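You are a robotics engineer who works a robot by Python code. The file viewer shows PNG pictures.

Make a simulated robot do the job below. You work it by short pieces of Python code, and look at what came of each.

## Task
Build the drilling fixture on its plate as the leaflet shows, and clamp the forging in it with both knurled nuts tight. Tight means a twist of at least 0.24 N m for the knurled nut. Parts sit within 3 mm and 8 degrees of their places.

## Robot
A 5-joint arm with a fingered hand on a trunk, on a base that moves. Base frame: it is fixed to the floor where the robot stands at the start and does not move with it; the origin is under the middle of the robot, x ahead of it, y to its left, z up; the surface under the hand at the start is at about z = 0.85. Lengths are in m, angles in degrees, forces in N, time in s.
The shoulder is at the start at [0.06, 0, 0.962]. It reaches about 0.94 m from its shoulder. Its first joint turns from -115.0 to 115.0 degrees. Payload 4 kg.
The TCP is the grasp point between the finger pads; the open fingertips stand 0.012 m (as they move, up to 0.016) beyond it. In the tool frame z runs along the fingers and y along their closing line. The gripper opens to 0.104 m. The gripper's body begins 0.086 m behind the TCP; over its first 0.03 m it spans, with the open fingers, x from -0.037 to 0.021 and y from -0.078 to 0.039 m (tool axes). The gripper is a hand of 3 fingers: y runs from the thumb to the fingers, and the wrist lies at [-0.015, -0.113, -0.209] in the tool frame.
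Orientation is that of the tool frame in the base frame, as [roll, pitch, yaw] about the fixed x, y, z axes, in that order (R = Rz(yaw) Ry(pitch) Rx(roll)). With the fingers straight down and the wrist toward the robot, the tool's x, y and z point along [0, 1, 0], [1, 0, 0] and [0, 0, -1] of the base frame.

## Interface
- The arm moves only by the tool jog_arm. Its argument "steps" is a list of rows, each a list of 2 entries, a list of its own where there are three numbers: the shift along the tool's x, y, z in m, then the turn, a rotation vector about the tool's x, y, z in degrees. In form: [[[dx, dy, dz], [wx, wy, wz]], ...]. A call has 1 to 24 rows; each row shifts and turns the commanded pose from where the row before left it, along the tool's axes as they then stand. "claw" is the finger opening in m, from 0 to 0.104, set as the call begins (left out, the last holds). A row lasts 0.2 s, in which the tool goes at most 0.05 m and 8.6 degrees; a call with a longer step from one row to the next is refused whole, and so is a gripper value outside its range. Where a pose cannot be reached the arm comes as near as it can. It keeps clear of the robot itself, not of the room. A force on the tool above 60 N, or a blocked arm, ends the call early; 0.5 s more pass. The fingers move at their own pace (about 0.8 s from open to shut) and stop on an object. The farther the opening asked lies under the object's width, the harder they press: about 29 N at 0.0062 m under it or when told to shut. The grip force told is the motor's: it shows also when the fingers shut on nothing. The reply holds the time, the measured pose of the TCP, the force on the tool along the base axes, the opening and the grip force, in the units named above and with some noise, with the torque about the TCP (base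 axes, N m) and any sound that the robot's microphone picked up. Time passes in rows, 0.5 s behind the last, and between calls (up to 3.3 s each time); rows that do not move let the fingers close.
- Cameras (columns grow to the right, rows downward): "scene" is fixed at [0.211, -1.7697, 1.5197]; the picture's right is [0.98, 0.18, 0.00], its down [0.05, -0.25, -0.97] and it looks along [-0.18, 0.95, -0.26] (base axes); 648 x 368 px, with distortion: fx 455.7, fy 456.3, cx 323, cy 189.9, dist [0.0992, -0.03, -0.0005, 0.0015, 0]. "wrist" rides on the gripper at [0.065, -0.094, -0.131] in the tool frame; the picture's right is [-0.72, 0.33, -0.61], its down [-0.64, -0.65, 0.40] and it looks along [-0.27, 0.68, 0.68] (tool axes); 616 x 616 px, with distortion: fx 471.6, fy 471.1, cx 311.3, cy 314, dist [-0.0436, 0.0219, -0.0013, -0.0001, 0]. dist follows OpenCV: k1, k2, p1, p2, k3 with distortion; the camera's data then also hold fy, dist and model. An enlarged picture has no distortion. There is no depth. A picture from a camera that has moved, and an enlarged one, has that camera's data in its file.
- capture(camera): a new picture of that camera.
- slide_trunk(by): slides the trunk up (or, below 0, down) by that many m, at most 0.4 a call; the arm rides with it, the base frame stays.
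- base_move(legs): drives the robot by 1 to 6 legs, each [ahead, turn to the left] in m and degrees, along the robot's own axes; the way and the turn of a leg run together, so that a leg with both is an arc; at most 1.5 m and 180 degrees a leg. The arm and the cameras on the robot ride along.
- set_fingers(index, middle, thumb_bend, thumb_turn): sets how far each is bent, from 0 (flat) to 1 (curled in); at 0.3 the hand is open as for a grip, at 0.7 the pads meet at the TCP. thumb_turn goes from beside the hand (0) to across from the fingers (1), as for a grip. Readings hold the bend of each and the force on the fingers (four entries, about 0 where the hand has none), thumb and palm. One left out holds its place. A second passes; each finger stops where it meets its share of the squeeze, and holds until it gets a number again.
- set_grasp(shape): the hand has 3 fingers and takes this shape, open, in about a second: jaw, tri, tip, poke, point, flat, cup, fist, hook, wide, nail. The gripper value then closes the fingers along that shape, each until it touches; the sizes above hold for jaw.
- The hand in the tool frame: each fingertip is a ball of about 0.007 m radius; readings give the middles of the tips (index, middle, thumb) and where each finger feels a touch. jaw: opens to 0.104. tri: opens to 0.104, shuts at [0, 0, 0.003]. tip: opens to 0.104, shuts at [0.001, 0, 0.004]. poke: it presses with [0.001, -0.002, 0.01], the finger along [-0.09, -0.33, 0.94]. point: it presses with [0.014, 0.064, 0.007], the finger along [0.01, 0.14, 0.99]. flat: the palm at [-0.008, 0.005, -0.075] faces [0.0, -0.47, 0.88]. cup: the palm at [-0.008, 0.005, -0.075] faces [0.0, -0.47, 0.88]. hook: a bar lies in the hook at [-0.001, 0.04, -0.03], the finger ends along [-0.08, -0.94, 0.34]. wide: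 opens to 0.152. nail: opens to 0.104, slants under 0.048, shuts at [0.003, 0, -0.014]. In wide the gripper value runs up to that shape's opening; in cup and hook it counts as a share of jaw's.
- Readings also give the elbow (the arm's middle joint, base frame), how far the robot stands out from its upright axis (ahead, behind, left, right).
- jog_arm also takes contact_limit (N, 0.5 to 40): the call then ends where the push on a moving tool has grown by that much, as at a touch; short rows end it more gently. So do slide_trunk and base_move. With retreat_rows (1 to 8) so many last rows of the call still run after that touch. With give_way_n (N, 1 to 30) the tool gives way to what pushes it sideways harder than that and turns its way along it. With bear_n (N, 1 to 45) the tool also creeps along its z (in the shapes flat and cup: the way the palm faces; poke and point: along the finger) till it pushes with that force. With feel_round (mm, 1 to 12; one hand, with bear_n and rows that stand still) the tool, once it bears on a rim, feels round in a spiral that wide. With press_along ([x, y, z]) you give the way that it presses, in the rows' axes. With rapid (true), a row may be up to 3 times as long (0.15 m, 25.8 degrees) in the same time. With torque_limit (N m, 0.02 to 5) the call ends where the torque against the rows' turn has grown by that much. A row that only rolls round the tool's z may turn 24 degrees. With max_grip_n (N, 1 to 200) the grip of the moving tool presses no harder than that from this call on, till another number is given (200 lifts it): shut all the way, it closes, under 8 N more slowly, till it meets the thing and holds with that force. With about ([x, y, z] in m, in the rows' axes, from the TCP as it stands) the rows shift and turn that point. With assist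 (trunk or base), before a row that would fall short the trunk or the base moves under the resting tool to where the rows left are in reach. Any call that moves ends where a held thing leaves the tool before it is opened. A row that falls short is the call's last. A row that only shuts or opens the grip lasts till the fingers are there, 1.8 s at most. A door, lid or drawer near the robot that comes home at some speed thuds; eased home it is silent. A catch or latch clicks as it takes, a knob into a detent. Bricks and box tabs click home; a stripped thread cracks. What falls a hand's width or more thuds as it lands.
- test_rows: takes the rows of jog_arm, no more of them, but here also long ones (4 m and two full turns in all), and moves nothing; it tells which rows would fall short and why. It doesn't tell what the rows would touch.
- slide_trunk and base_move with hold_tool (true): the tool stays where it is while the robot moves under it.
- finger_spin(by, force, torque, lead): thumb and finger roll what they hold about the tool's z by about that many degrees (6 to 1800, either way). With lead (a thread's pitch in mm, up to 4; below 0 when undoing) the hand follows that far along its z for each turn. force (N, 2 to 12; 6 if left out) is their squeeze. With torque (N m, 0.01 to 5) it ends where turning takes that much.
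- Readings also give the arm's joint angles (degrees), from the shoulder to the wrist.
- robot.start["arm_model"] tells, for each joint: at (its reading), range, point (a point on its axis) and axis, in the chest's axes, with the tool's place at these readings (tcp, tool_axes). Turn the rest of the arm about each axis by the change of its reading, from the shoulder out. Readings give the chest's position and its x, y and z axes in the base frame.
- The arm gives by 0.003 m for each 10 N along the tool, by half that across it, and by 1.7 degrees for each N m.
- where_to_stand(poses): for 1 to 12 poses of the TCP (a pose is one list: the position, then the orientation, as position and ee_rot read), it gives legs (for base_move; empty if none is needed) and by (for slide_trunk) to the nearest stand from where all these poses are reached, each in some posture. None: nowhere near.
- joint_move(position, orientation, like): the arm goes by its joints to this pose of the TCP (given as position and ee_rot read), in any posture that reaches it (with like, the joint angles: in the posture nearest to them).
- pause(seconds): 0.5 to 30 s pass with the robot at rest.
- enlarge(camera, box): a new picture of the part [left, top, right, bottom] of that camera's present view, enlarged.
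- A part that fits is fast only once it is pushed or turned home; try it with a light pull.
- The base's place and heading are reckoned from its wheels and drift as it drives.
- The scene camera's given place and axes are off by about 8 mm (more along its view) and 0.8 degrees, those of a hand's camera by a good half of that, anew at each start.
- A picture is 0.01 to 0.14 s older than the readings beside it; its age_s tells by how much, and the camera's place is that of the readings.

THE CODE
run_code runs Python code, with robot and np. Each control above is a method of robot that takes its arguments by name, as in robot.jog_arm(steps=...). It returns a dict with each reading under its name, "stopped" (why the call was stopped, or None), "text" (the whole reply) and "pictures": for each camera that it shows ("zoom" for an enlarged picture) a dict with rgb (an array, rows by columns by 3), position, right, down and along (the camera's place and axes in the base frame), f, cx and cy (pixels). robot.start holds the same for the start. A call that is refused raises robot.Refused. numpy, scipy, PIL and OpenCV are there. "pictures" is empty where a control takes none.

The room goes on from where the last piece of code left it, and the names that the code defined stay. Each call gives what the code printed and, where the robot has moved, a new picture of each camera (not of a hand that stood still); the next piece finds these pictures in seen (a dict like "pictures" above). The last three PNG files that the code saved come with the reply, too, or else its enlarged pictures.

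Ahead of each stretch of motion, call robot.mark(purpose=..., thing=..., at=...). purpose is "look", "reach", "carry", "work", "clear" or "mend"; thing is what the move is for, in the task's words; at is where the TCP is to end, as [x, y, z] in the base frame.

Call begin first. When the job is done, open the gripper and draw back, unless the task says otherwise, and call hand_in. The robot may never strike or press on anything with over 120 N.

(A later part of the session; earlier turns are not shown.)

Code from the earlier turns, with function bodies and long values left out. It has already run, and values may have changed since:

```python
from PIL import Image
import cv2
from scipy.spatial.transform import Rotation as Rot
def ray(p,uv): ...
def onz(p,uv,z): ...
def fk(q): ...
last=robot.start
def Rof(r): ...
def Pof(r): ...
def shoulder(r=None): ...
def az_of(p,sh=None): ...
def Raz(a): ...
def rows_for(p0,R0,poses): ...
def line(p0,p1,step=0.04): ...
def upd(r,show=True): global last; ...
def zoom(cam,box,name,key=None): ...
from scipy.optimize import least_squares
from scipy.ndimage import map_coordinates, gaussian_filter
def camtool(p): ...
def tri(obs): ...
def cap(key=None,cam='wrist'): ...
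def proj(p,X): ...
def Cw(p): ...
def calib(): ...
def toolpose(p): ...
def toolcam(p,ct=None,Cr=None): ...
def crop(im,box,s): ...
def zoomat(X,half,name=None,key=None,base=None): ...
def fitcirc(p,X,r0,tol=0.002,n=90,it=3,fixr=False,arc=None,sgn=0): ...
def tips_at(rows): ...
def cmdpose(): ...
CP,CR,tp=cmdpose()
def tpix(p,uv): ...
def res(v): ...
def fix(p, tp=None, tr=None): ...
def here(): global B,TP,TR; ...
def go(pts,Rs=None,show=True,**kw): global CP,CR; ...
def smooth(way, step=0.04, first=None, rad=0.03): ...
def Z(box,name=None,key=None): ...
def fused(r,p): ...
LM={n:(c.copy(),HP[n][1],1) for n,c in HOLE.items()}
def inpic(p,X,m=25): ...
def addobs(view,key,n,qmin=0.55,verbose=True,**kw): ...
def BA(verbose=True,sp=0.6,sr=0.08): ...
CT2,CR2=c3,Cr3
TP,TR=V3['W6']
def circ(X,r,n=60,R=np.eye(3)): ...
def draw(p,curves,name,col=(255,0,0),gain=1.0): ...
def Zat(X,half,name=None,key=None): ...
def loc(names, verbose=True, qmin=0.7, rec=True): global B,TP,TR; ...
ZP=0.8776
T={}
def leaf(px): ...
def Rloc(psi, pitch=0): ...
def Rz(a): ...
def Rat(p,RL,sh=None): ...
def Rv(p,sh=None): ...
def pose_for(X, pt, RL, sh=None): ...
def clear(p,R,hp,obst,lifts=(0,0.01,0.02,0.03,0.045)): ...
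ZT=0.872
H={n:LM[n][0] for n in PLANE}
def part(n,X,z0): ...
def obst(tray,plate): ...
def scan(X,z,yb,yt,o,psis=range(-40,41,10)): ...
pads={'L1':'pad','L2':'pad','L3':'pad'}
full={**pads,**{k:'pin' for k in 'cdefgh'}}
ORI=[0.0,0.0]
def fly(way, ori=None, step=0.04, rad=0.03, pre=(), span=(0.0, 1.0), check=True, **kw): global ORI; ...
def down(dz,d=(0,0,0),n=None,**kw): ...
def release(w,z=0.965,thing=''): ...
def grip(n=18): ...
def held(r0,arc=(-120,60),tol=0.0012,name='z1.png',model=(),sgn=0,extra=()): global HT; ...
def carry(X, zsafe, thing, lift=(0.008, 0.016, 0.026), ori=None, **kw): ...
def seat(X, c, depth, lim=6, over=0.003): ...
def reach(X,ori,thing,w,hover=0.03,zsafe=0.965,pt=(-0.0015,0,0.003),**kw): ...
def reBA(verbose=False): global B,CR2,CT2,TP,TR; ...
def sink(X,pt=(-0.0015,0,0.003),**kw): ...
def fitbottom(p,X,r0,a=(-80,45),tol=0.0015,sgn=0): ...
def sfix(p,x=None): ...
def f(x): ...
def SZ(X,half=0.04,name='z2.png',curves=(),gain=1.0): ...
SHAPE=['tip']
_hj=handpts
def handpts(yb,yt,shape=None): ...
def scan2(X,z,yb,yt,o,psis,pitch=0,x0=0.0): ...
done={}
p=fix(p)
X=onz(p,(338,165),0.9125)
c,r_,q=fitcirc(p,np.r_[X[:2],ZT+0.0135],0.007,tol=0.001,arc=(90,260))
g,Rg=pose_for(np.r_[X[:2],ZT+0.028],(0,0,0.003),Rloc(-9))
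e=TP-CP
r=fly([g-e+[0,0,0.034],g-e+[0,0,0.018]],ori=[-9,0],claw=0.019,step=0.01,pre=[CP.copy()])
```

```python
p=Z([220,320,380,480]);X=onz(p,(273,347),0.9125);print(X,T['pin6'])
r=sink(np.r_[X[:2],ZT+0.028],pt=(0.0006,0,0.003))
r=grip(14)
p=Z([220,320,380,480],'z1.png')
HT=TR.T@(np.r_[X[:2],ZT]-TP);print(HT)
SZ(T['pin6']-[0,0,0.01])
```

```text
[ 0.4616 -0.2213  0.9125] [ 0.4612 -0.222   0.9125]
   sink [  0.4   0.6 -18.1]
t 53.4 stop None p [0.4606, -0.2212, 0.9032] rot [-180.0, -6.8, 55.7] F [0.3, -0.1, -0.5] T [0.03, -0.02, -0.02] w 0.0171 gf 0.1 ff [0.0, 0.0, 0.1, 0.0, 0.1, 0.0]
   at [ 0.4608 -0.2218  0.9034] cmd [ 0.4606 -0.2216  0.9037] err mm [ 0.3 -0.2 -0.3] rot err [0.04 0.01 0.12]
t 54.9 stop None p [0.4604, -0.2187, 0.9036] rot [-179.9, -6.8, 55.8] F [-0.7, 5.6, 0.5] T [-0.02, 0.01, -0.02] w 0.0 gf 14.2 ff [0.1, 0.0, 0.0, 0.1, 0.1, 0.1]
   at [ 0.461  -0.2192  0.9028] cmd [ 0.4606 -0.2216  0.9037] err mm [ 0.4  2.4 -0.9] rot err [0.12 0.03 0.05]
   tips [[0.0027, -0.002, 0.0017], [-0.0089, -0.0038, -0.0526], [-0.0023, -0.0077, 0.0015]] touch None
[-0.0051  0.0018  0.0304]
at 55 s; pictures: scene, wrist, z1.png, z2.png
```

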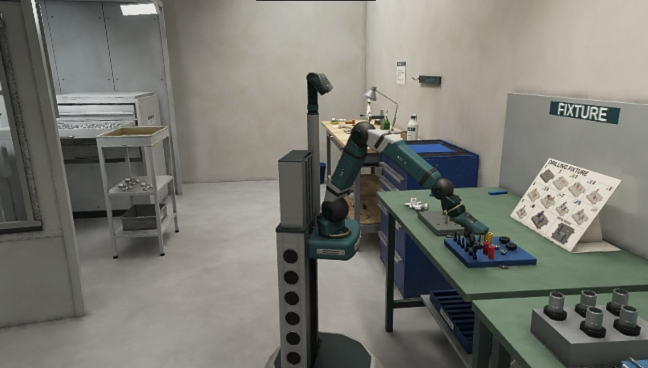

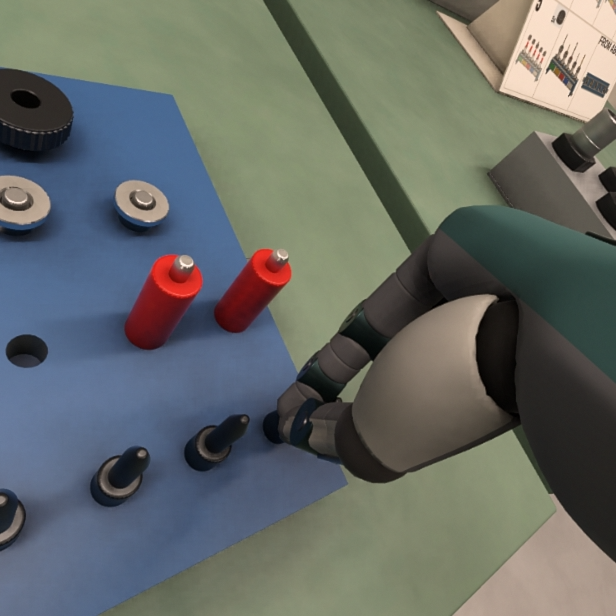

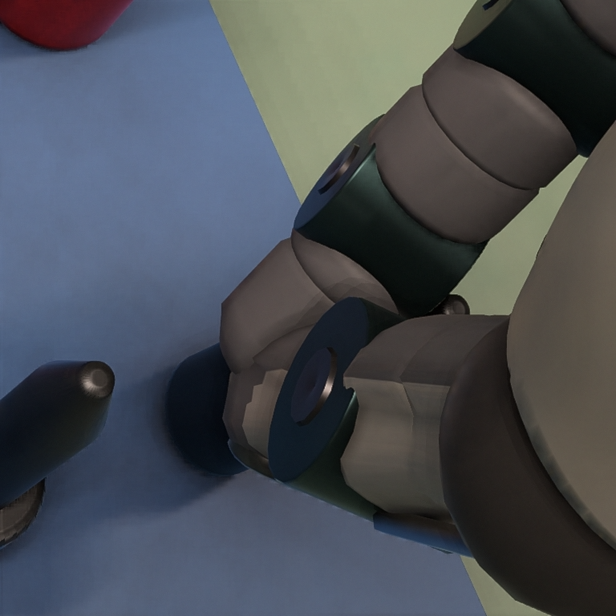

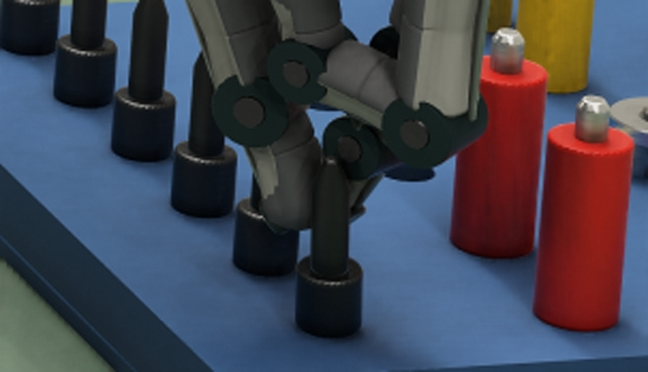

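```python
print(last['text'])
loc(['th3'],rec=False)
p=Z([250,360,354,464],'z1.png');p2=Z([220,320,380,480])
s_=SZ(T['pin6']-[0,0,0.01],0.04,'z2.png')
X,e=tri([(p2,(456,308)),(s_,(331,158))]);print(X,e,TR.T@(X-TP))
im=np.clip(p['rgb']*2.0,0,255).astype(np.uint8);Image.fromarray(im).save('z1.png')
im=np.clip(s_['rgb'][60:340,180:500]*2.2,0,255).astype(np.uint8);Image.fromarray(cv2.resize(im,None,fx=2.2,fy=2.2,interpolation=cv2.INTER_CUBIC)).save('z2.png')
```

```text
clock: 54.9
position: [0.4604, -0.2187, 0.9036]
ee_rot: [-179.9, -6.8, 55.8]
ft_force: [-0.7, 5.6, 0.5]
mean force: [-0.11, 0.94, 0.5]
torque: [-0.02, 0.01, -0.02]
grip_width: 0.0
finger_force: 14.2
shape: tip
bend: [0.72, 0.97, 0.69, 1.0]
finger forces: [0.1, 0.0, 0.0, 0.1, 0.1, 0.1]
fingertips: [[0.0027, -0.002, 0.0017], [-0.0089, -0.0038, -0.0526], [-0.0023, -0.0077, 0.0015]]
joint angles: [25.1, 16.5, 0.0, 107.7, 0.0, 18.4, 11.5]
elbow: [0.057, -0.0561, 1.2761]
joints allow a turn about the tool's z of: [0.0, 0.0]
trunk travel left (down, up): [-0.475, 0.515]
robot x, y, heading: [-0.1241, 0.0012, -0.2]
stands out: [0.619, 0.286, 0.326, 0.326]
chest position: [-0.12, -0.0002, 0.9618]
chest axes: [[1.0, 0.0004, -0.0002], [-0.0004, 1.0, -0.0007], [0.0002, 0.0007, 1.0]]
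loc ['th3'] [-0.62 -0.56 -0.26  0.   -0.01 -0.01] cost 1.0 TP-CP [-0.25  1.84 -1.18]
[ 0.4584 -0.2278  0.9128] [8.751568645588972e-05, 8.751568645613162e-05] [-0.0065  0.0029 -0.0112]
at 55 s; pictures: z1.png, z2.png
```

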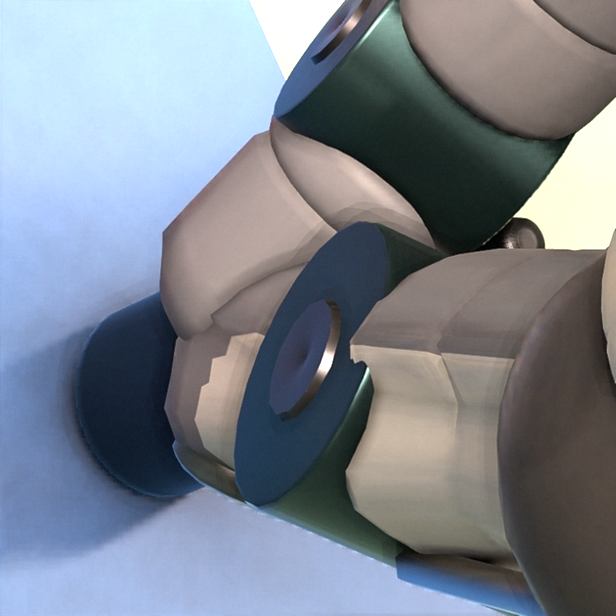

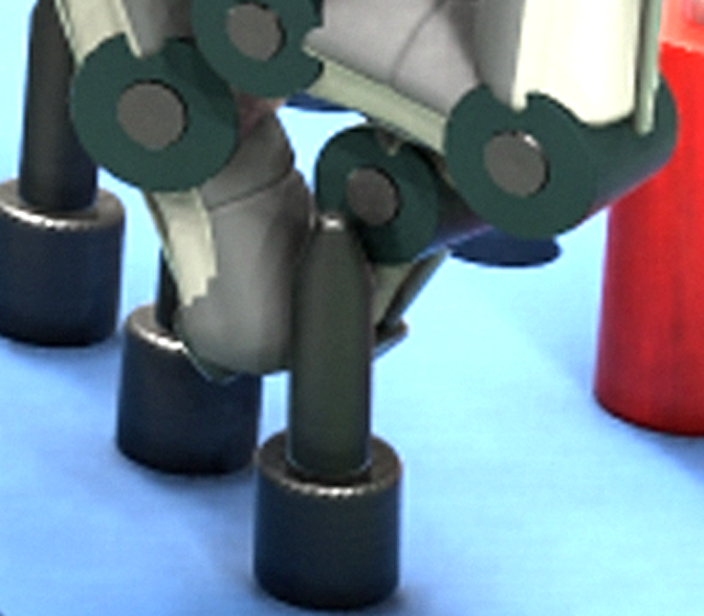

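```python
robot.mark(purpose='mend',thing='first locating pin',at=CP.tolist())
r=go([CP],[CR],claw=0.019);print(r['fingertips'])
loc(['th3'],rec=False)
p2=Z([220,320,380,480],'z1.png')
s_=SZ(T['pin6']-[0,0,0.01],0.04,'z2.png')
print(proj(p2,T['pin6']),proj(s_,T['pin6']))
```

```text
t 56.5 stop None p [0.4607, -0.2197, 0.9031] rot [-180.0, -6.9, 55.7] F [0.5, 0.4, -0.5] T [-0.03, -0.01, 0.01] w 0.0185 gf 0.1 ff [0.0, 0.0, 0.0, 0.0, 0.0, 0.0]
   at [ 0.4605 -0.2204  0.9028] cmd [ 0.4606 -0.2216  0.9037] err mm [-0.1  1.2 -0.8] rot err [0.02 0.11 0.13]
[[0.0001, 0.0178, 0.0039], [-0.0094, -0.0041, -0.0467], [0.0002, -0.0184, 0.0028]]
loc ['th3'] [-0.21  0.23 -0.11  0.   -0.   -0.01] cost 0.2 TP-CP [-0.3   1.45 -0.94]
[[394.1994 281.4241]] [[341.0403 149.9306]]
at 57 s; pictures: scene, wrist, z1.png, z2.png
```

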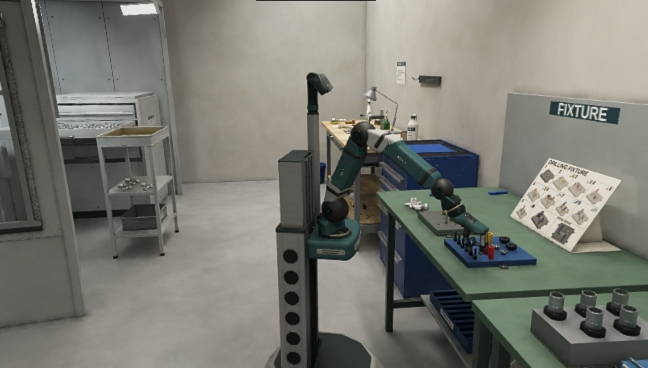

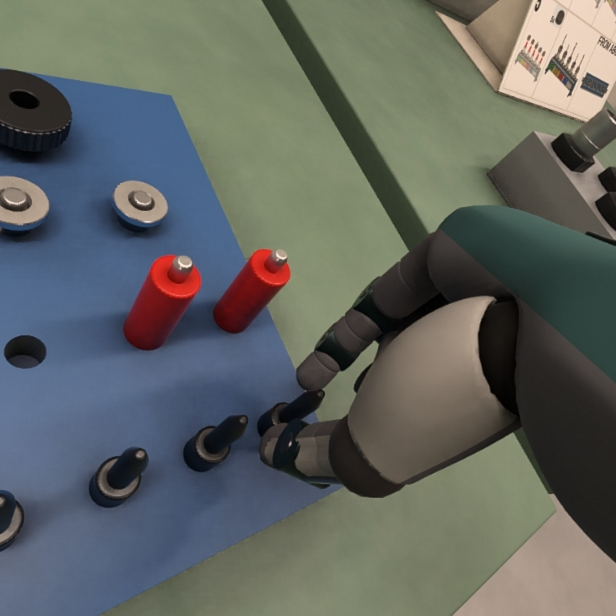

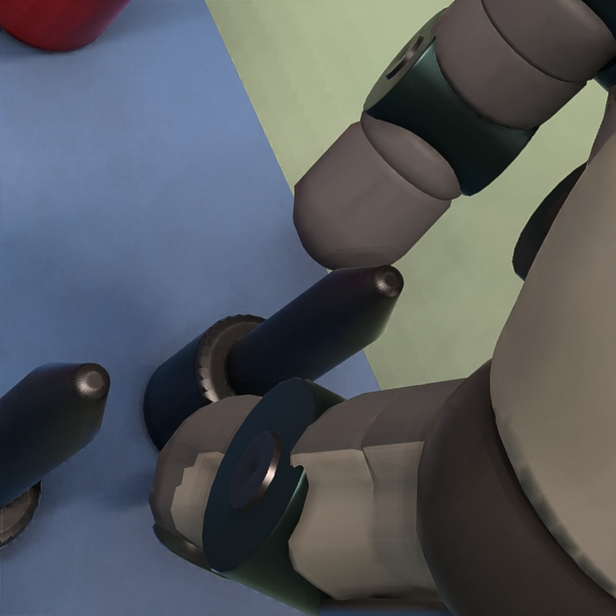

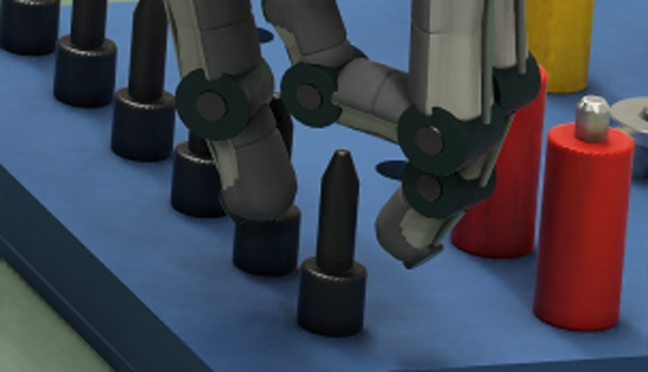

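```python
X,e=tri([(p2,(388,281)),(s_,(342,152))]);print(X,e)
def intool(p,uv,z):
    q=toolcam(p,CT2,CR2);return onz(q,uv,z)
print('index',intool(p2,(360,205),0.0037),'thumb',intool(p2,(230,474),0.0029))
X=onz(p2,(388,281),0.9125);print(X,TR.T@(np.r_[X[:2],TP[2]-0.003]-TP))
r=sink(np.r_[X[:2],ZT+0.0275],pt=(0.0003,0,0.003))
r=grip(5)
print(r['text'])
p=Z([220,320,380,480],'z1.png')
s_=SZ(T['pin6']-[0,0,0.01],0.04,'z2.png',gain=1.6)
```

```text
[ 0.4615 -0.2217  0.9119] [6.020180686314339e-06, 6.020180686412318e-06]
index [0.0003 0.0177 0.0037] thumb [ 0.0021 -0.018   0.0029]
[ 0.4612 -0.2212  0.9125] [-0.0007  0.0014  0.0029]
   sink [ 0.6 -1.7 -0.3]
t 57.1 stop None p [0.462, -0.2227, 0.9016] rot [179.9, -6.9, 55.6] F [0.5, 0.2, 0.1] T [0.0, 0.04, -0.05] w 0.0182 gf 0.0 ff [0.0, 0.0, 0.0, 0.0, 0.0, 0.1]
   at [ 0.4612 -0.2239  0.9026] cmd [ 0.4612 -0.2232  0.9034] err mm [ 0.  -0.6 -0.8] rot err [-0.    0.04  0.12]
t 58.2 stop None p [0.462, -0.2227, 0.9013] rot [179.9, -6.9, 55.6] F [1.2, 0.6, 0.5] T [-0.01, 0.02, 0.0] w 0.0031 gf 5.4 ff [4.6, 0.0, 0.1, 0.0, 4.7, 0.0]
   at [ 0.4614 -0.2239  0.9025] cmd [ 0.4612 -0.2232  0.9034] err mm [ 0.3 -0.7 -0.8] rot err [-0.05  0.04  0.12]
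   tips [[0.0005, 0.0091, 0.0034], [-0.0086, -0.0023, -0.0492], [-0.0002, -0.0089, 0.0036]] touch [[0.0022, 0.0031, 0.0036], None, [0.0003, -0.0035, 0.0049]]
clock: 58.2
position: [0.462, -0.2227, 0.9013]
ee_rot: [179.9, -6.9, 55.6]
ft_force: [1.2, 0.6, 0.5]
mean force: [-0.16, 0.07, 0.29]
torque: [-0.01, 0.02, 0.0]
grip_width: 0.0031
finger_force: 5.4
shape: tip
bend: [0.68, 0.94, 0.69, 1.0]
finger forces: [4.6, 0.0, 0.1, 0.0, 4.7, 0.0]
fingertips: [[0.0005, 0.0091, 0.0034], [-0.0086, -0.0023, -0.0492], [-0.0002, -0.0089, 0.0036]]
touch: [[0.0022, 0.0031, 0.0036], -, [0.0003, -0.0035, 0.0049]]
joint angles: [25.4, 16.7, 0.0, 107.3, 0.0, 18.4, 11.3]
elbow: [0.0593, -0.0575, 1.2755]
joints allow a turn about the tool's z of: [0.0, 0.0]
trunk travel left (down, up): [-0.475, 0.515]
robot x, y, heading: [-0.1241, 0.0012, -0.2]
stands out: [0.619, 0.286, 0.326, 0.326]
chest position: [-0.12, -0.0008, 0.9618]
chest axes: [[1.0, -0.0003, -0.0001], [0.0003, 1.0, 0.0], [0.0001, 0.0, 1.0]]
at 58 s; pictures: scene, wrist, z1.png, z2.png
```

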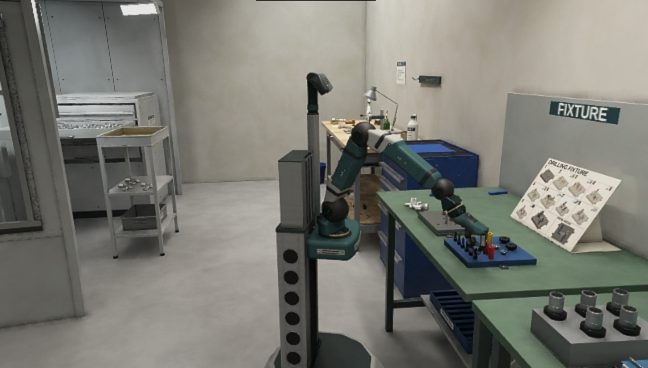

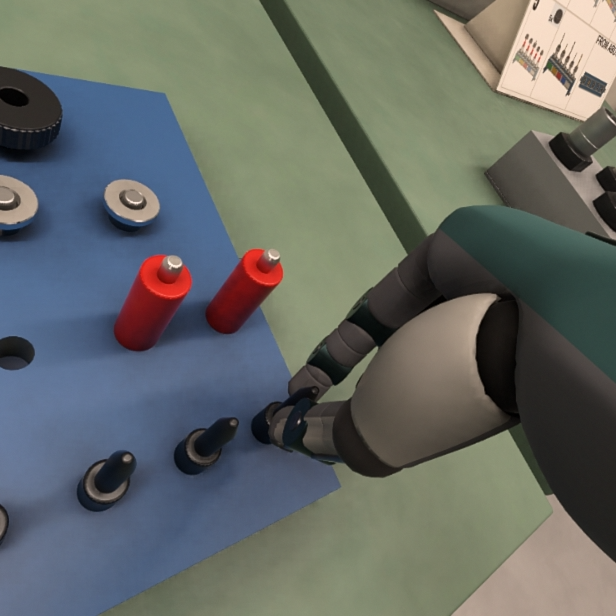

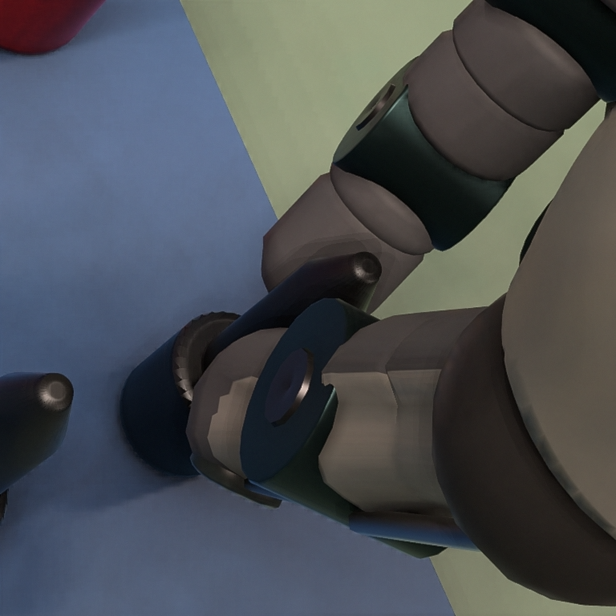

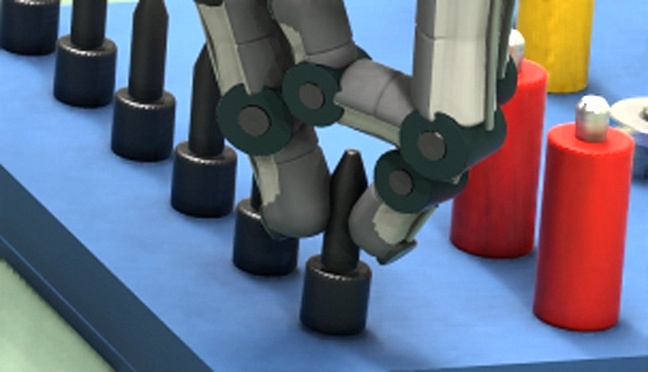

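```python
print('tip in tool',intool(p,(365,267),-0.0103))
robot.mark(purpose='carry',thing='first locating pin',at=(H['g']+[0,0,0.031]).tolist())
r=down(-0.007,n=2);print(r['fingertips'],r.get('touch'))
p=Z([220,320,380,480],'z1.png')
s_=SZ(T['pin6']-[0,0,0.01],0.04,'z2.png',gain=1.6)
```

```text
tip in tool [ 0.0039  0.0005 -0.0103]
t 59.0 stop None p [0.4601, -0.2243, 0.9106] rot [179.9, -6.8, 55.6] F [0.0, 0.6, -1.0] T [0.04, 0.0, 0.03] w 0.0011 gf 2.8 ff [4.4, 0.0, 0.0, 0.0, 4.5, 0.0]
   at [ 0.4605 -0.2242  0.9107] cmd [ 0.4612 -0.2232  0.9104] err mm [-0.7 -1.   0.3] rot err [-0.11 -0.    0.1 ]
[[0.0005, 0.0091, 0.0034], [-0.0085, -0.0032, -0.0539], [-0.0002, -0.0089, 0.0036]] [[0.0015, 0.0042, 0.0033], None, [0.0014, -0.0036, 0.0042]]
at 59 s; pictures: scene, wrist, z1.png, z2.png
```

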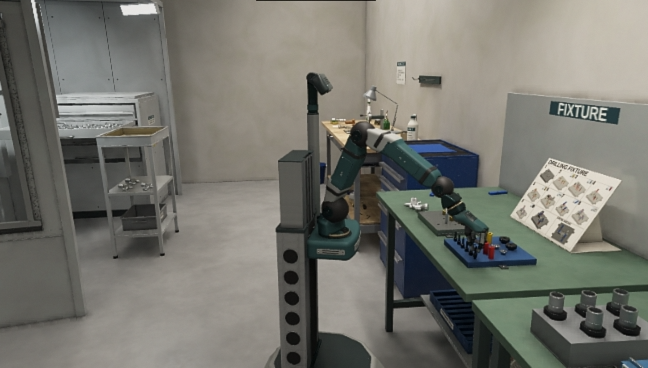

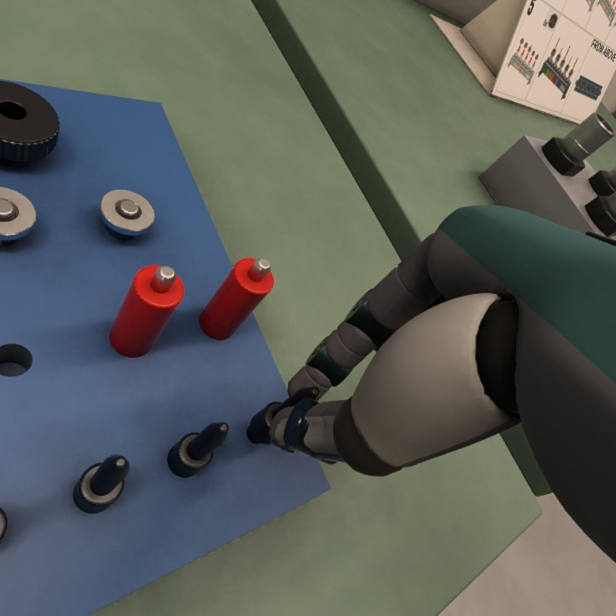

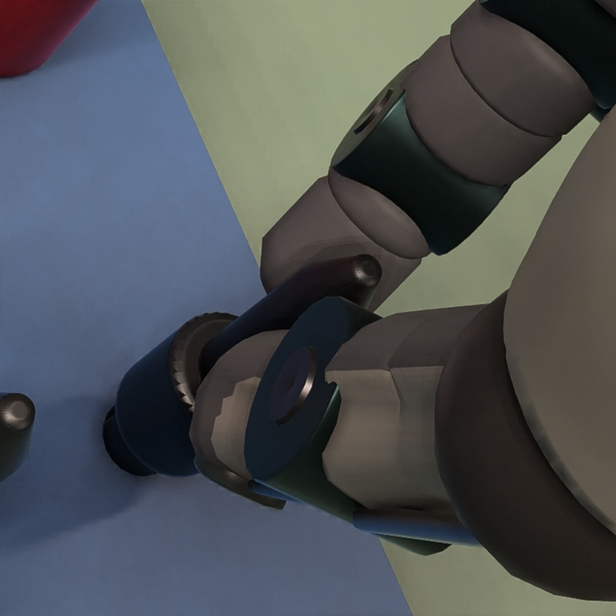

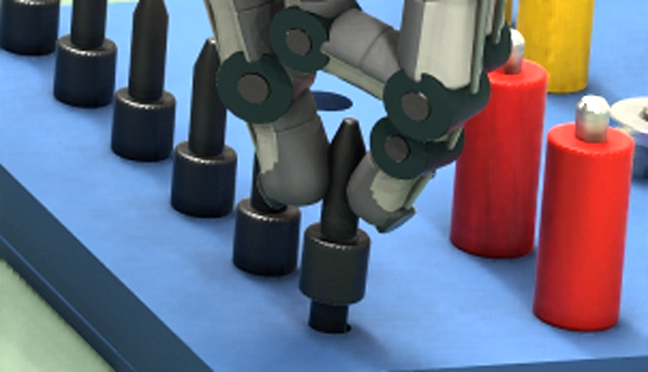

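```python
HT=np.array([0.0019,0,0.0035])+TR.T@np.array([0,0,-0.027])
r=carry(H['g']+[0,0,0.012+0.007],0.97,'first locating pin',lift=(0.008,0.018))
print(r['fingertips'],r.get('touch'))
loc(['f','e','h','c','b'])
c=TP+TR@HT
PINM=[(0.0005,0.007),(-0.0135,0.007),(0.011,0.004),(-0.0402,0.001)]
p=Z([220,320,380,480],None,'held')
curves=[circ(c-[0,0,dz],r_) for dz,r_ in PINM]+[circ(H['g'],0.00425)]
draw(p,curves,'z1.png',gain=1.6)
s_=SZ(H['g']+[0,0,0.025],0.04,'z2.png',curves,gain=1.3)
```

```text
t 62.8 stop None p [0.4211, 0.2384, 0.9262] rot [-179.8, -6.7, 105.2] F [0.7, 0.6, -0.4] T [0.08, 0.01, -0.03] w 0.0 gf 3.4 ff [3.9, 0.0, 0.0, 0.0, 4.3, 0.0]
   at [0.4217 0.2382 0.9258] cmd [0.4228 0.239  0.9268] err mm [-1.2 -0.8 -0.9] rot err [ 0.19 -0.16 -0.1 ]
[[0.0011, 0.0093, 0.0046], [-0.0093, -0.0031, -0.0553], [-0.0004, -0.0085, 0.0038]] [[0.0019, 0.0035, 0.0045], None, [0.001, -0.0035, 0.0045]]
  skip b 5.27 0.67
loc ['f', 'e', 'c'] [ 0.24 -0.07 -0.36 -0.01  0.02  0.02] cost 0.5 TP-CP [-0.92 -0.89 -1.29]
at 63 s; pictures: scene, wrist, z1.png, z2.png
```

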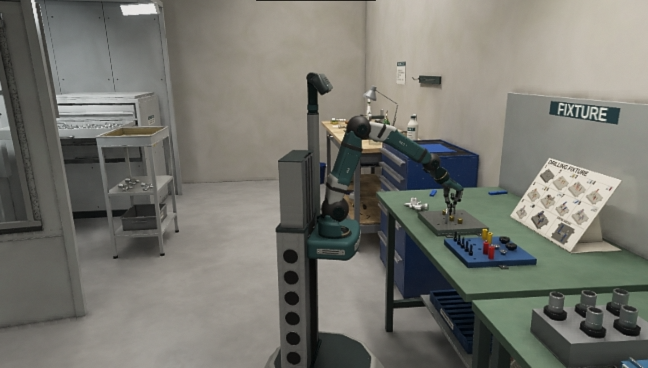

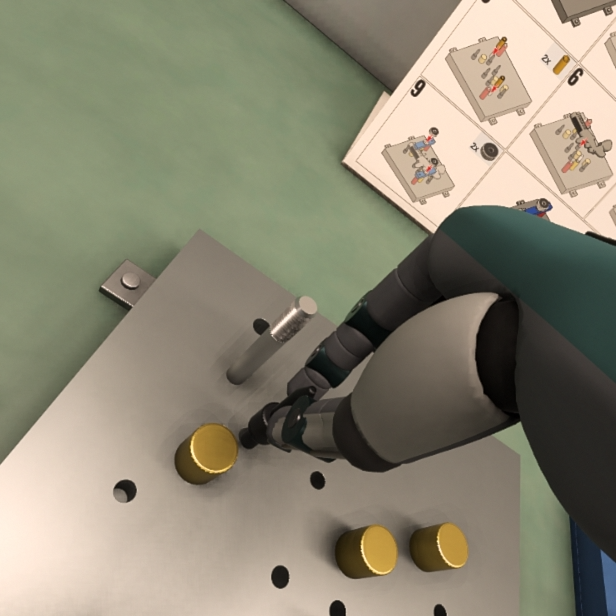

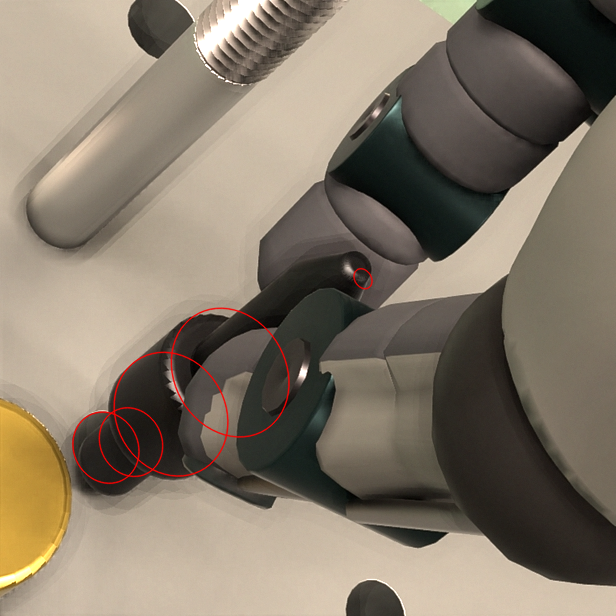

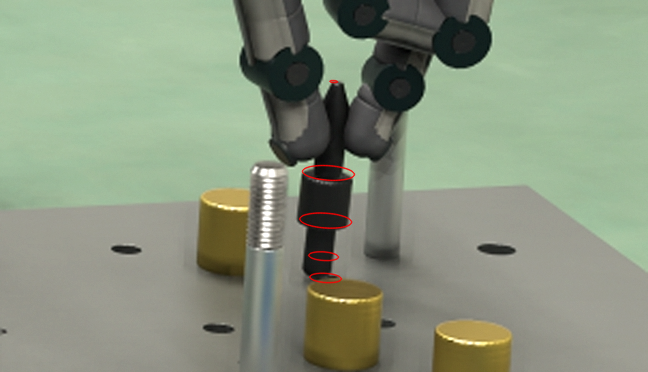

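```python
def frame(tilt):
    return Rot.from_rotvec([tilt[0],tilt[1],0]).as_matrix()
def silh(p,prof,X,Rb,occl=None):
    # prof: [(h,r)] along the axis; gives body points on the outline, pixels, outward normals
    cam=Rb.T@(np.array(p['position'])-X);th=np.linspace(0,2*np.pi,72,endpoint=False)
    rings=[np.stack([r*np.cos(th),r*np.sin(th),h+0*th],1) for h,r in prof]
    pr=lambda Q:proj(p,X+Q@Rb.T)
    Hh,Ww=p['rgb'].shape[:2];S=3;m=np.zeros((Hh*S,Ww*S),np.uint8)
    uvs=[pr(g) for g in rings]
    for a,b in zip(uvs[:-1],uvs[1:]): cv2.fillConvexPoly(m,cv2.convexHull(np.round((np.vstack([a,b])+0.5)*S-0.5).astype(np.int32)),1)
    Q=[];N=[]
    for g,uv in zip(rings,uvs):
        t=np.roll(uv,-1,0)-np.roll(uv,1,0);n=np.stack([t[:,1],-t[:,0]],1);n/=np.linalg.norm(n,axis=1)[:,None]+1e-9
        n*=np.sign(((uv-uv.mean(0))*n).sum(1))[:,None];Q.append(g);N.append(n)
    a0=np.arctan2(cam[1],cam[0]);D=np.hypot(cam[0],cam[1])
    for (h0,r0),(h1,r1) in zip(prof[:-1],prof[1:]):
        if abs(h1-h0)<0.003: continue
        k=(r1-r0)/(h1-h0);cs=(r0+k*(cam[2]-h0))/D
        if abs(cs)>=1: continue
        for sg in (1,-1):
            a=a0+sg*np.arccos(cs);t=np.linspace(0.05,0.95,max(4,int(abs(h1-h0)/0.0008)));r=r0+(r1-r0)*t;h=h0+(h1-h0)*t
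            g=np.stack([r*np.cos(a),r*np.sin(a),h],1);uv=pr(g);tt=uv[-1]-uv[0];n=np.array([tt[1],-tt[0]]);n/=np.linalg.norm(n)
            if (uv[0]-pr(np.array([[0,0,h[0]]]))[0])@n<0:n=-n
            Q.append(g);N.append(np.tile(n,(len(g),1)))
    Q=np.vstack(Q);N=np.vstack(N);uv=pr(Q)
    o=np.round((uv+N*1.0+0.5)*S-0.5).astype(int);ok=(uv[:,0]>10)&(uv[:,1]>10)&(uv[:,0]<Ww-10)&(uv[:,1]<Hh-10)
    ok[ok]=m[o[ok,1],o[ok,0]]==0
    if occl is not None:
        W=X+Q@Rb.T;cpos=np.array(p['position']);d=W-cpos;L=np.linalg.norm(d,axis=1);d/=L[:,None]
        v=occl[:,:3]-cpos;al=d@v.T;per=np.sqrt(np.maximum((v*v).sum(1)[None]-al**2,0))
        ok&=~((per<occl[None,:,3]+0.0008)&(al<L[:,None]+0.002)).any(1)
    return Q[ok],uv[ok],N[ok]
def handworld():
    t=np.array(last['fingertips']);hp=handpts(t[0,1]*1000,-t[2,1]*1000)
    return np.c_[TP+hp[:,:3]@TR.T,hp[:,3]]
def fitbody(pics,prof,X0,score,sig=(0.002,0.002,0.001),tilt0=(0,0),search=(1.6,1.0,0.6,0.4),show=True,gain=1.5,extra=(),minc=12):
    x=np.r_[X0,tilt0];oc=handworld()
    ims=[gaussian_filter(score(p['rgb'].astype(float)),0.8) for p in pics]
    for sr in search:
        data=[]
        for p,im in zip(pics,ims):
            Q,uv,N=silh(p,prof,x[:3],frame(x[3:]),oc);ppm=p['f']/((x[:3]-p['position'])@p['along'])/1000
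            t=np.arange(-sr*ppm-1,sr*ppm+1.01,0.25);pts=uv[:,None]+N[:,None]*t[None,:,None]
            v=map_coordinates(im,[pts[...,1],pts[...,0]],order=1,mode='nearest');g=-np.gradient(v,axis=1)*4
            j=g.argmax(1);gm=g.max(1);ok=(gm>minc/3)&(j>0)&(j<len(t)-1)
            data.append((p,Q[ok],(uv+N*t[j][:,None])[ok],N[ok],ppm,np.minimum(1,gm[ok]/minc)))
        def f(y):
            out=[((proj(p,y[:3]+Q@frame(y[3:]).T)-e)*N).sum(1)/ppm/0.25*w for p,Q,e,N,ppm,w in data]
            return np.concatenate(out+[(y[:3]-X0)/np.array(sig),y[3:]/0.1])
        s=least_squares(f,x,loss='cauchy',f_scale=1.0,x_scale=[1e-3]*3+[0.03]*2);x=s.x
    if show:
        for (p,Q,e,N,ppm,w),nm in zip(data,['z1.png','z2.png']):
            im=np.clip(p['rgb']*gain,0,255).astype(np.uint8).copy()
            for c in extra: cv2.polylines(im,[np.round(proj(p,c)*16).astype(np.int32)],False,(0,120,255),1,cv2.LINE_AA,4)
            for u in silh(p,prof,x[:3],frame(x[3:]),oc)[1]: im[int(round(u[1])),int(round(u[0]))]=(255,0,0) if prof is not globals().get('RED') else (0,255,0)
            Image.fromarray(im).save(nm)
        res=f(x);print('fit n',[len(d[1]) for d in data],'inl',round(float(np.mean(np.abs(res)<1)),2),'moved',np.round((x[:3]-X0)*1000,2),'tilt',np.round(np.degrees(x[3:]),1))
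    return x[:3],frame(x[3:])
def PINp(L): return [(-L,0.0033),(-L+0.0007,0.004),(0,0.004),(0,0.0065),(0.0005,0.007),(0.0135,0.007),(0.014,0.0065),(0.014,0.004),(0.0325,0.004),(0.0402,0.0014)]
dark=lambda im:-im.mean(2)
s_=SZ(H['g']+[0,0,0.025],0.03,'z2.png')
for L in (0.015,0.016,0.017):
    X,Rb=fitbody([p,s_],PINp(L),c,dark,tilt0=(0,0.03),extra=[circ(H['g'],0.00425)]);print(L,'tip-hole',(X+Rb@[0,0,-L]-H['g'])*1000)
L=0.016;X,Rb=fitbody([p,s_],PINp(L),c,dark,tilt0=(0,0.03),extra=[circ(H['g'],0.00425)])
```

```text
fit n [153, 242] inl 0.76 moved [-0.91  0.1  -1.2 ] tilt [-1.2  3.5]
0.015 tip-hole [-2.8193 -1.1863  1.5381]
fit n [154, 221] inl 0.81 moved [-0.94  0.08 -1.22] tilt [-1.2  3.6]
0.016 tip-hole [-2.9377 -1.2499  0.5171]
fit n [152, 229] inl 0.76 moved [-0.94  0.06 -1.18] tilt [-1.3  3.6]
0.017 tip-hole [-2.9982 -1.3175 -0.4378]
fit n [154, 221] inl 0.81 moved [-0.94  0.08 -1.22] tilt [-1.2  3.6]
at 63 s; pictures: z1.png, z2.png
```

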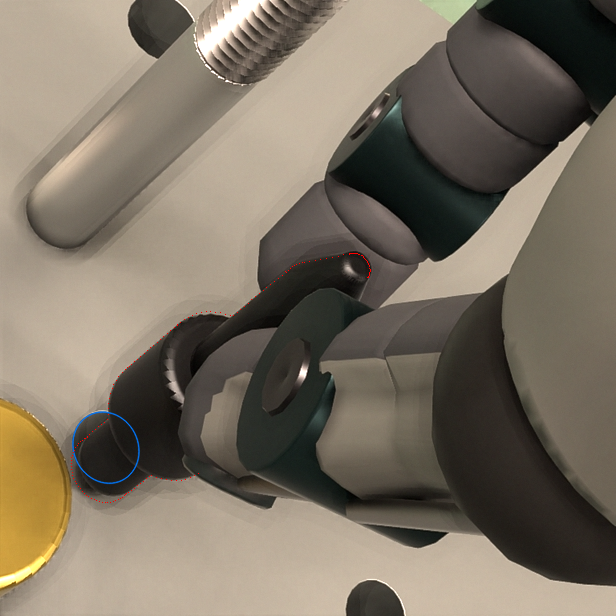

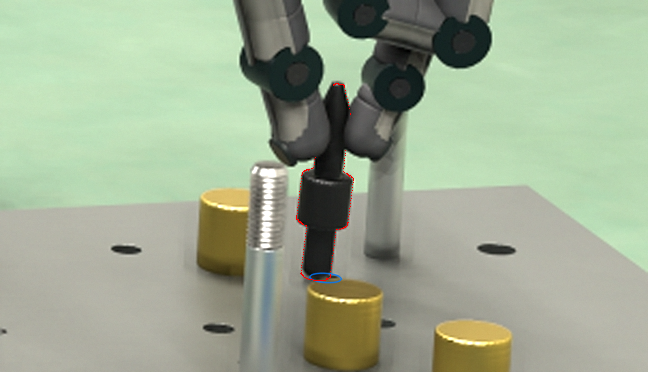

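```python
pz=Z([215,385,319,489])
im=np.clip(255*(pz['rgb']/255.)**0.45*1.1,0,255).astype(np.uint8).copy()
cv2.polylines(im,[np.round(proj(pz,circ(H['g'],0.00425))*16).astype(np.int32)],False,(0,120,255),1,cv2.LINE_AA,4)
Image.fromarray(im).save('z1.png')
for n in ['c','e','b']:
    cc,r_,q=fitcirc(s_,H[n],LM[n][1],sgn=1,tol=0.0015,fixr=True);print(n,proj(s_,cc)-proj(s_,H[n]),q)
im=np.clip(255*(s_['rgb'][60:310,230:420]/255.)**0.6,0,255).astype(np.uint8);Image.fromarray(cv2.resize(im,None,fx=3,fy=3,interpolation=cv2.INTER_CUBIC)).save('z2.png')
print(s_['f'],proj(s_,H['g']))
```

```text
c [[-1.1202  0.2556]] 0.43333333333333335
e [[-1.1593  0.39  ]] 0.4222222222222222
b [[1.1502 1.4443]] 0.34444444444444444
7280.7 [[325.0977 277.4428]]
at 63 s; pictures: z1.png, z2.png
```

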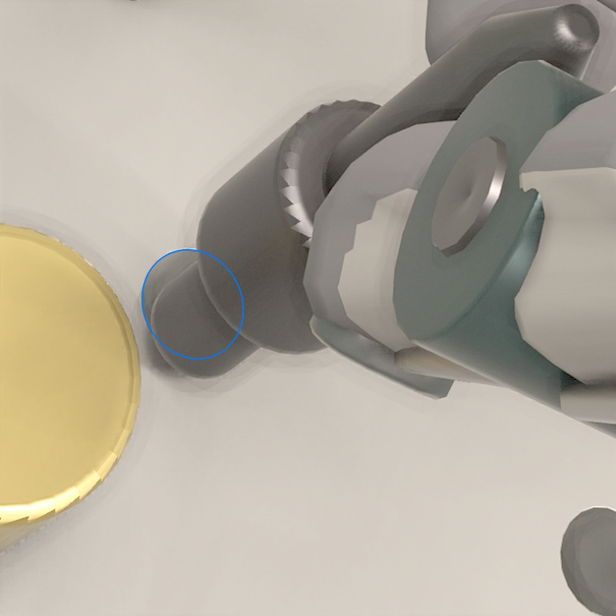

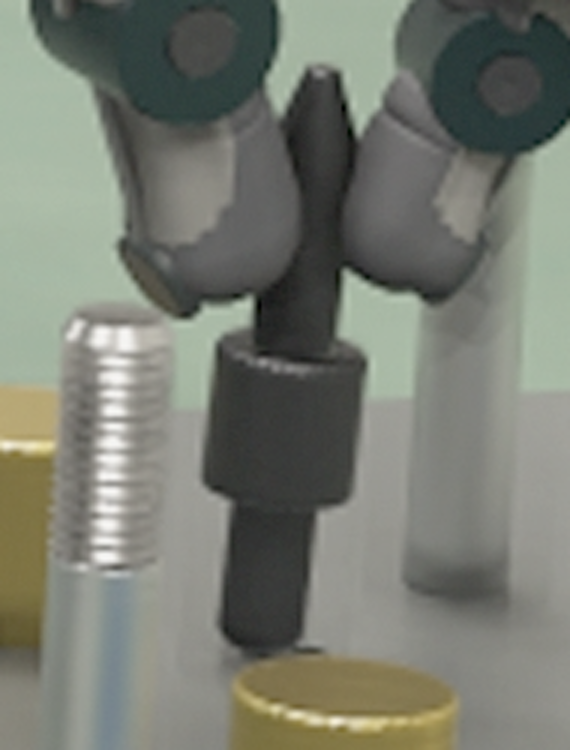

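```python
tip,e=tri([(pz,(204,326)),(s_,(317.3,269.5))]);print((tip-H['g'])*1000,e)
top,e=tri([(p,(354,265)),(s_,(337,82.5))]);print((top-H['g'])*1000,e,np.linalg.norm(top-tip))
d=H['g']-tip;d[2]=0
r=go([CP+d],[Rat(CP+d,Rloc(*ORI))]);print(r['fingertips'],r.get('touch'))
loc(['f','e','c'])
def bright(p,name,curves=(),gam=0.45,crop=None,s=1):
    im=np.clip(255*(p['rgb']/255.)**gam*1.05,0,255).astype(np.uint8).copy()
    for c in curves: cv2.polylines(im,[np.round(proj(p,c)*16).astype(np.int32)],False,(0,120,255),1,cv2.LINE_AA,4)
    if crop: im=cv2.resize(im[crop[1]:crop[3],crop[0]:crop[2]],None,fx=s,fy=s,interpolation=cv2.INTER_CUBIC)
    Image.fromarray(im).save(name)
pz=Z([215,385,319,489]);bright(pz,'z1.png',[circ(H['g'],0.00425)])
s_=SZ(H['g']+[0,0,0.025],0.03,'z2.png');bright(s_,'z2.png',gam=0.6,crop=(230,60,420,310),s=3)
```

```text
[-2.3111 -1.5136  2.795 ] [0.00010688452132140164, 0.00010688452132134266]
[ 0.1299  0.3386 57.0798] [9.246773578442026e-05, 9.246773578434023e-05] 0.05437129650691557
t 63.7 stop None p [0.4243, 0.2402, 0.9261] rot [-179.9, -6.7, 105.1] F [-0.8, -0.1, -0.8] T [0.05, -0.02, -0.04] w 0.0 gf 2.7 ff [3.9, 0.1, 0.1, 0.0, 4.1, 0.0]
   at [0.4251 0.2392 0.9258] cmd [0.4251 0.2405 0.9268] err mm [-0.1 -1.3 -0.9] rot err [ 0.13 -0.16  0.04]
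[[0.0011, 0.0093, 0.0046], [-0.0095, -0.0028, -0.0537], [-0.0004, -0.0085, 0.0038]] [[0.0025, 0.0038, 0.0053], None, [0.0001, -0.004, 0.0044]]
loc ['f', 'e', 'c'] [ 0.01 -0.04  0.07 -0.01 -0.    0.  ] cost 0.1 TP-CP [-0.06 -1.32 -0.88]
at 64 s; pictures: scene, wrist, z1.png, z2.png
```

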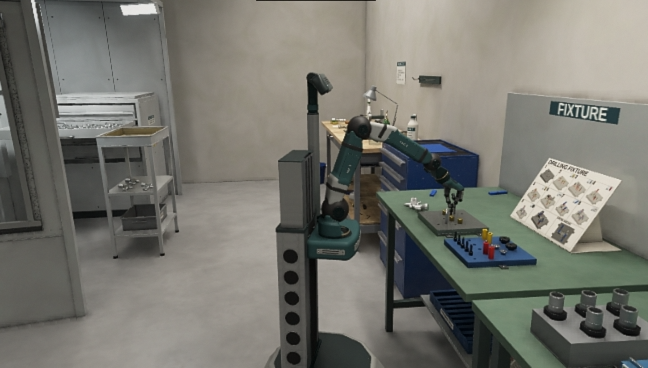

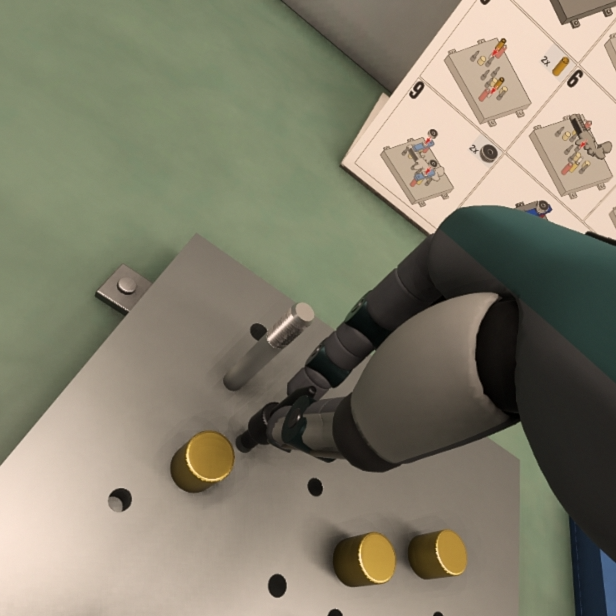

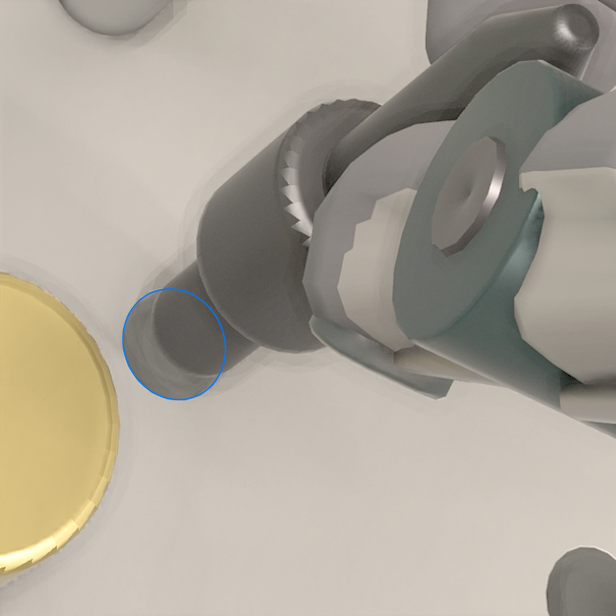

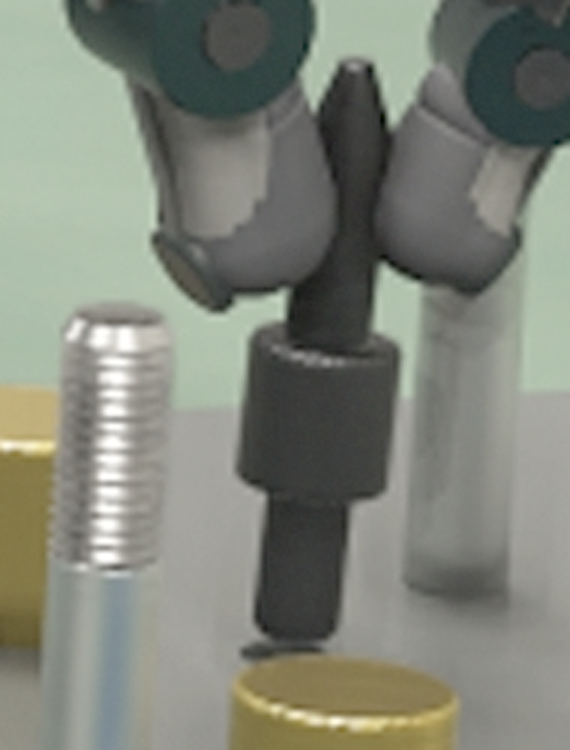

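```python
d1=np.array([-0.0005,0.00025,0]);d2=np.array([-0.0022,-0.0010,0]);z0=TP[2]
pts=[CP+d1-[0,0,0.001],CP+d1-[0,0,0.005],CP+(d1+d2)/2-[0,0,0.010],CP+d2-[0,0,0.015],CP+d2-[0,0,0.0185]]
r=go(pts,[Rat(q_,Rloc(*ORI)) for q_ in pts],contact_limit=2.5);print('sunk',z0-TP[2],r['fingertips'],r.get('touch'))
loc(['f','e','c'])
pz=Z([235,360,339,464]);bright(pz,'z1.png',[circ(H['g'],0.007)])
s_=SZ(H['g']+[0,0,0.025],0.03,'z2.png');bright(s_,'z2.png',gam=0.6,crop=(230,60,420,310),s=3)
```

```text
t 65.6 stop stopped in row 5: the force on the tool changed by as much as was asked; the commanded pose now lies on the row's line, as far along as the tool got p [0.4231, 0.2378, 0.909] rot [-179.9, -6.7, 105.1] F [0.2, -0.1, 0.2] T [0.01, -0.01, 0.03] w 0.0 gf 3.3 ff [4.0, 0.0, 0.0, 0.0, 4.5, 0.0]
   at [0.4235 0.2383 0.9091] cmd [0.4231 0.2398 0.9091] err mm [ 0.4 -1.5 -0. ] rot err [ 0.11 -0.16  0.06]
sunk 0.01683537299700477 [[0.0011, 0.0093, 0.0046], [-0.0095, -0.0028, -0.0537], [0.0, -0.0104, 0.0042]] [[0.0022, 0.0041, 0.0048], None, [0.0012, -0.0037, 0.0041]]
loc ['f', 'e', 'c'] [ 0.47  0.22 -0.27 -0.    0.02 -0.  ] cost 0.7 TP-CP [ 0.91 -1.23 -0.29]
at 66 s; pictures: scene, wrist, z1.png, z2.png
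```

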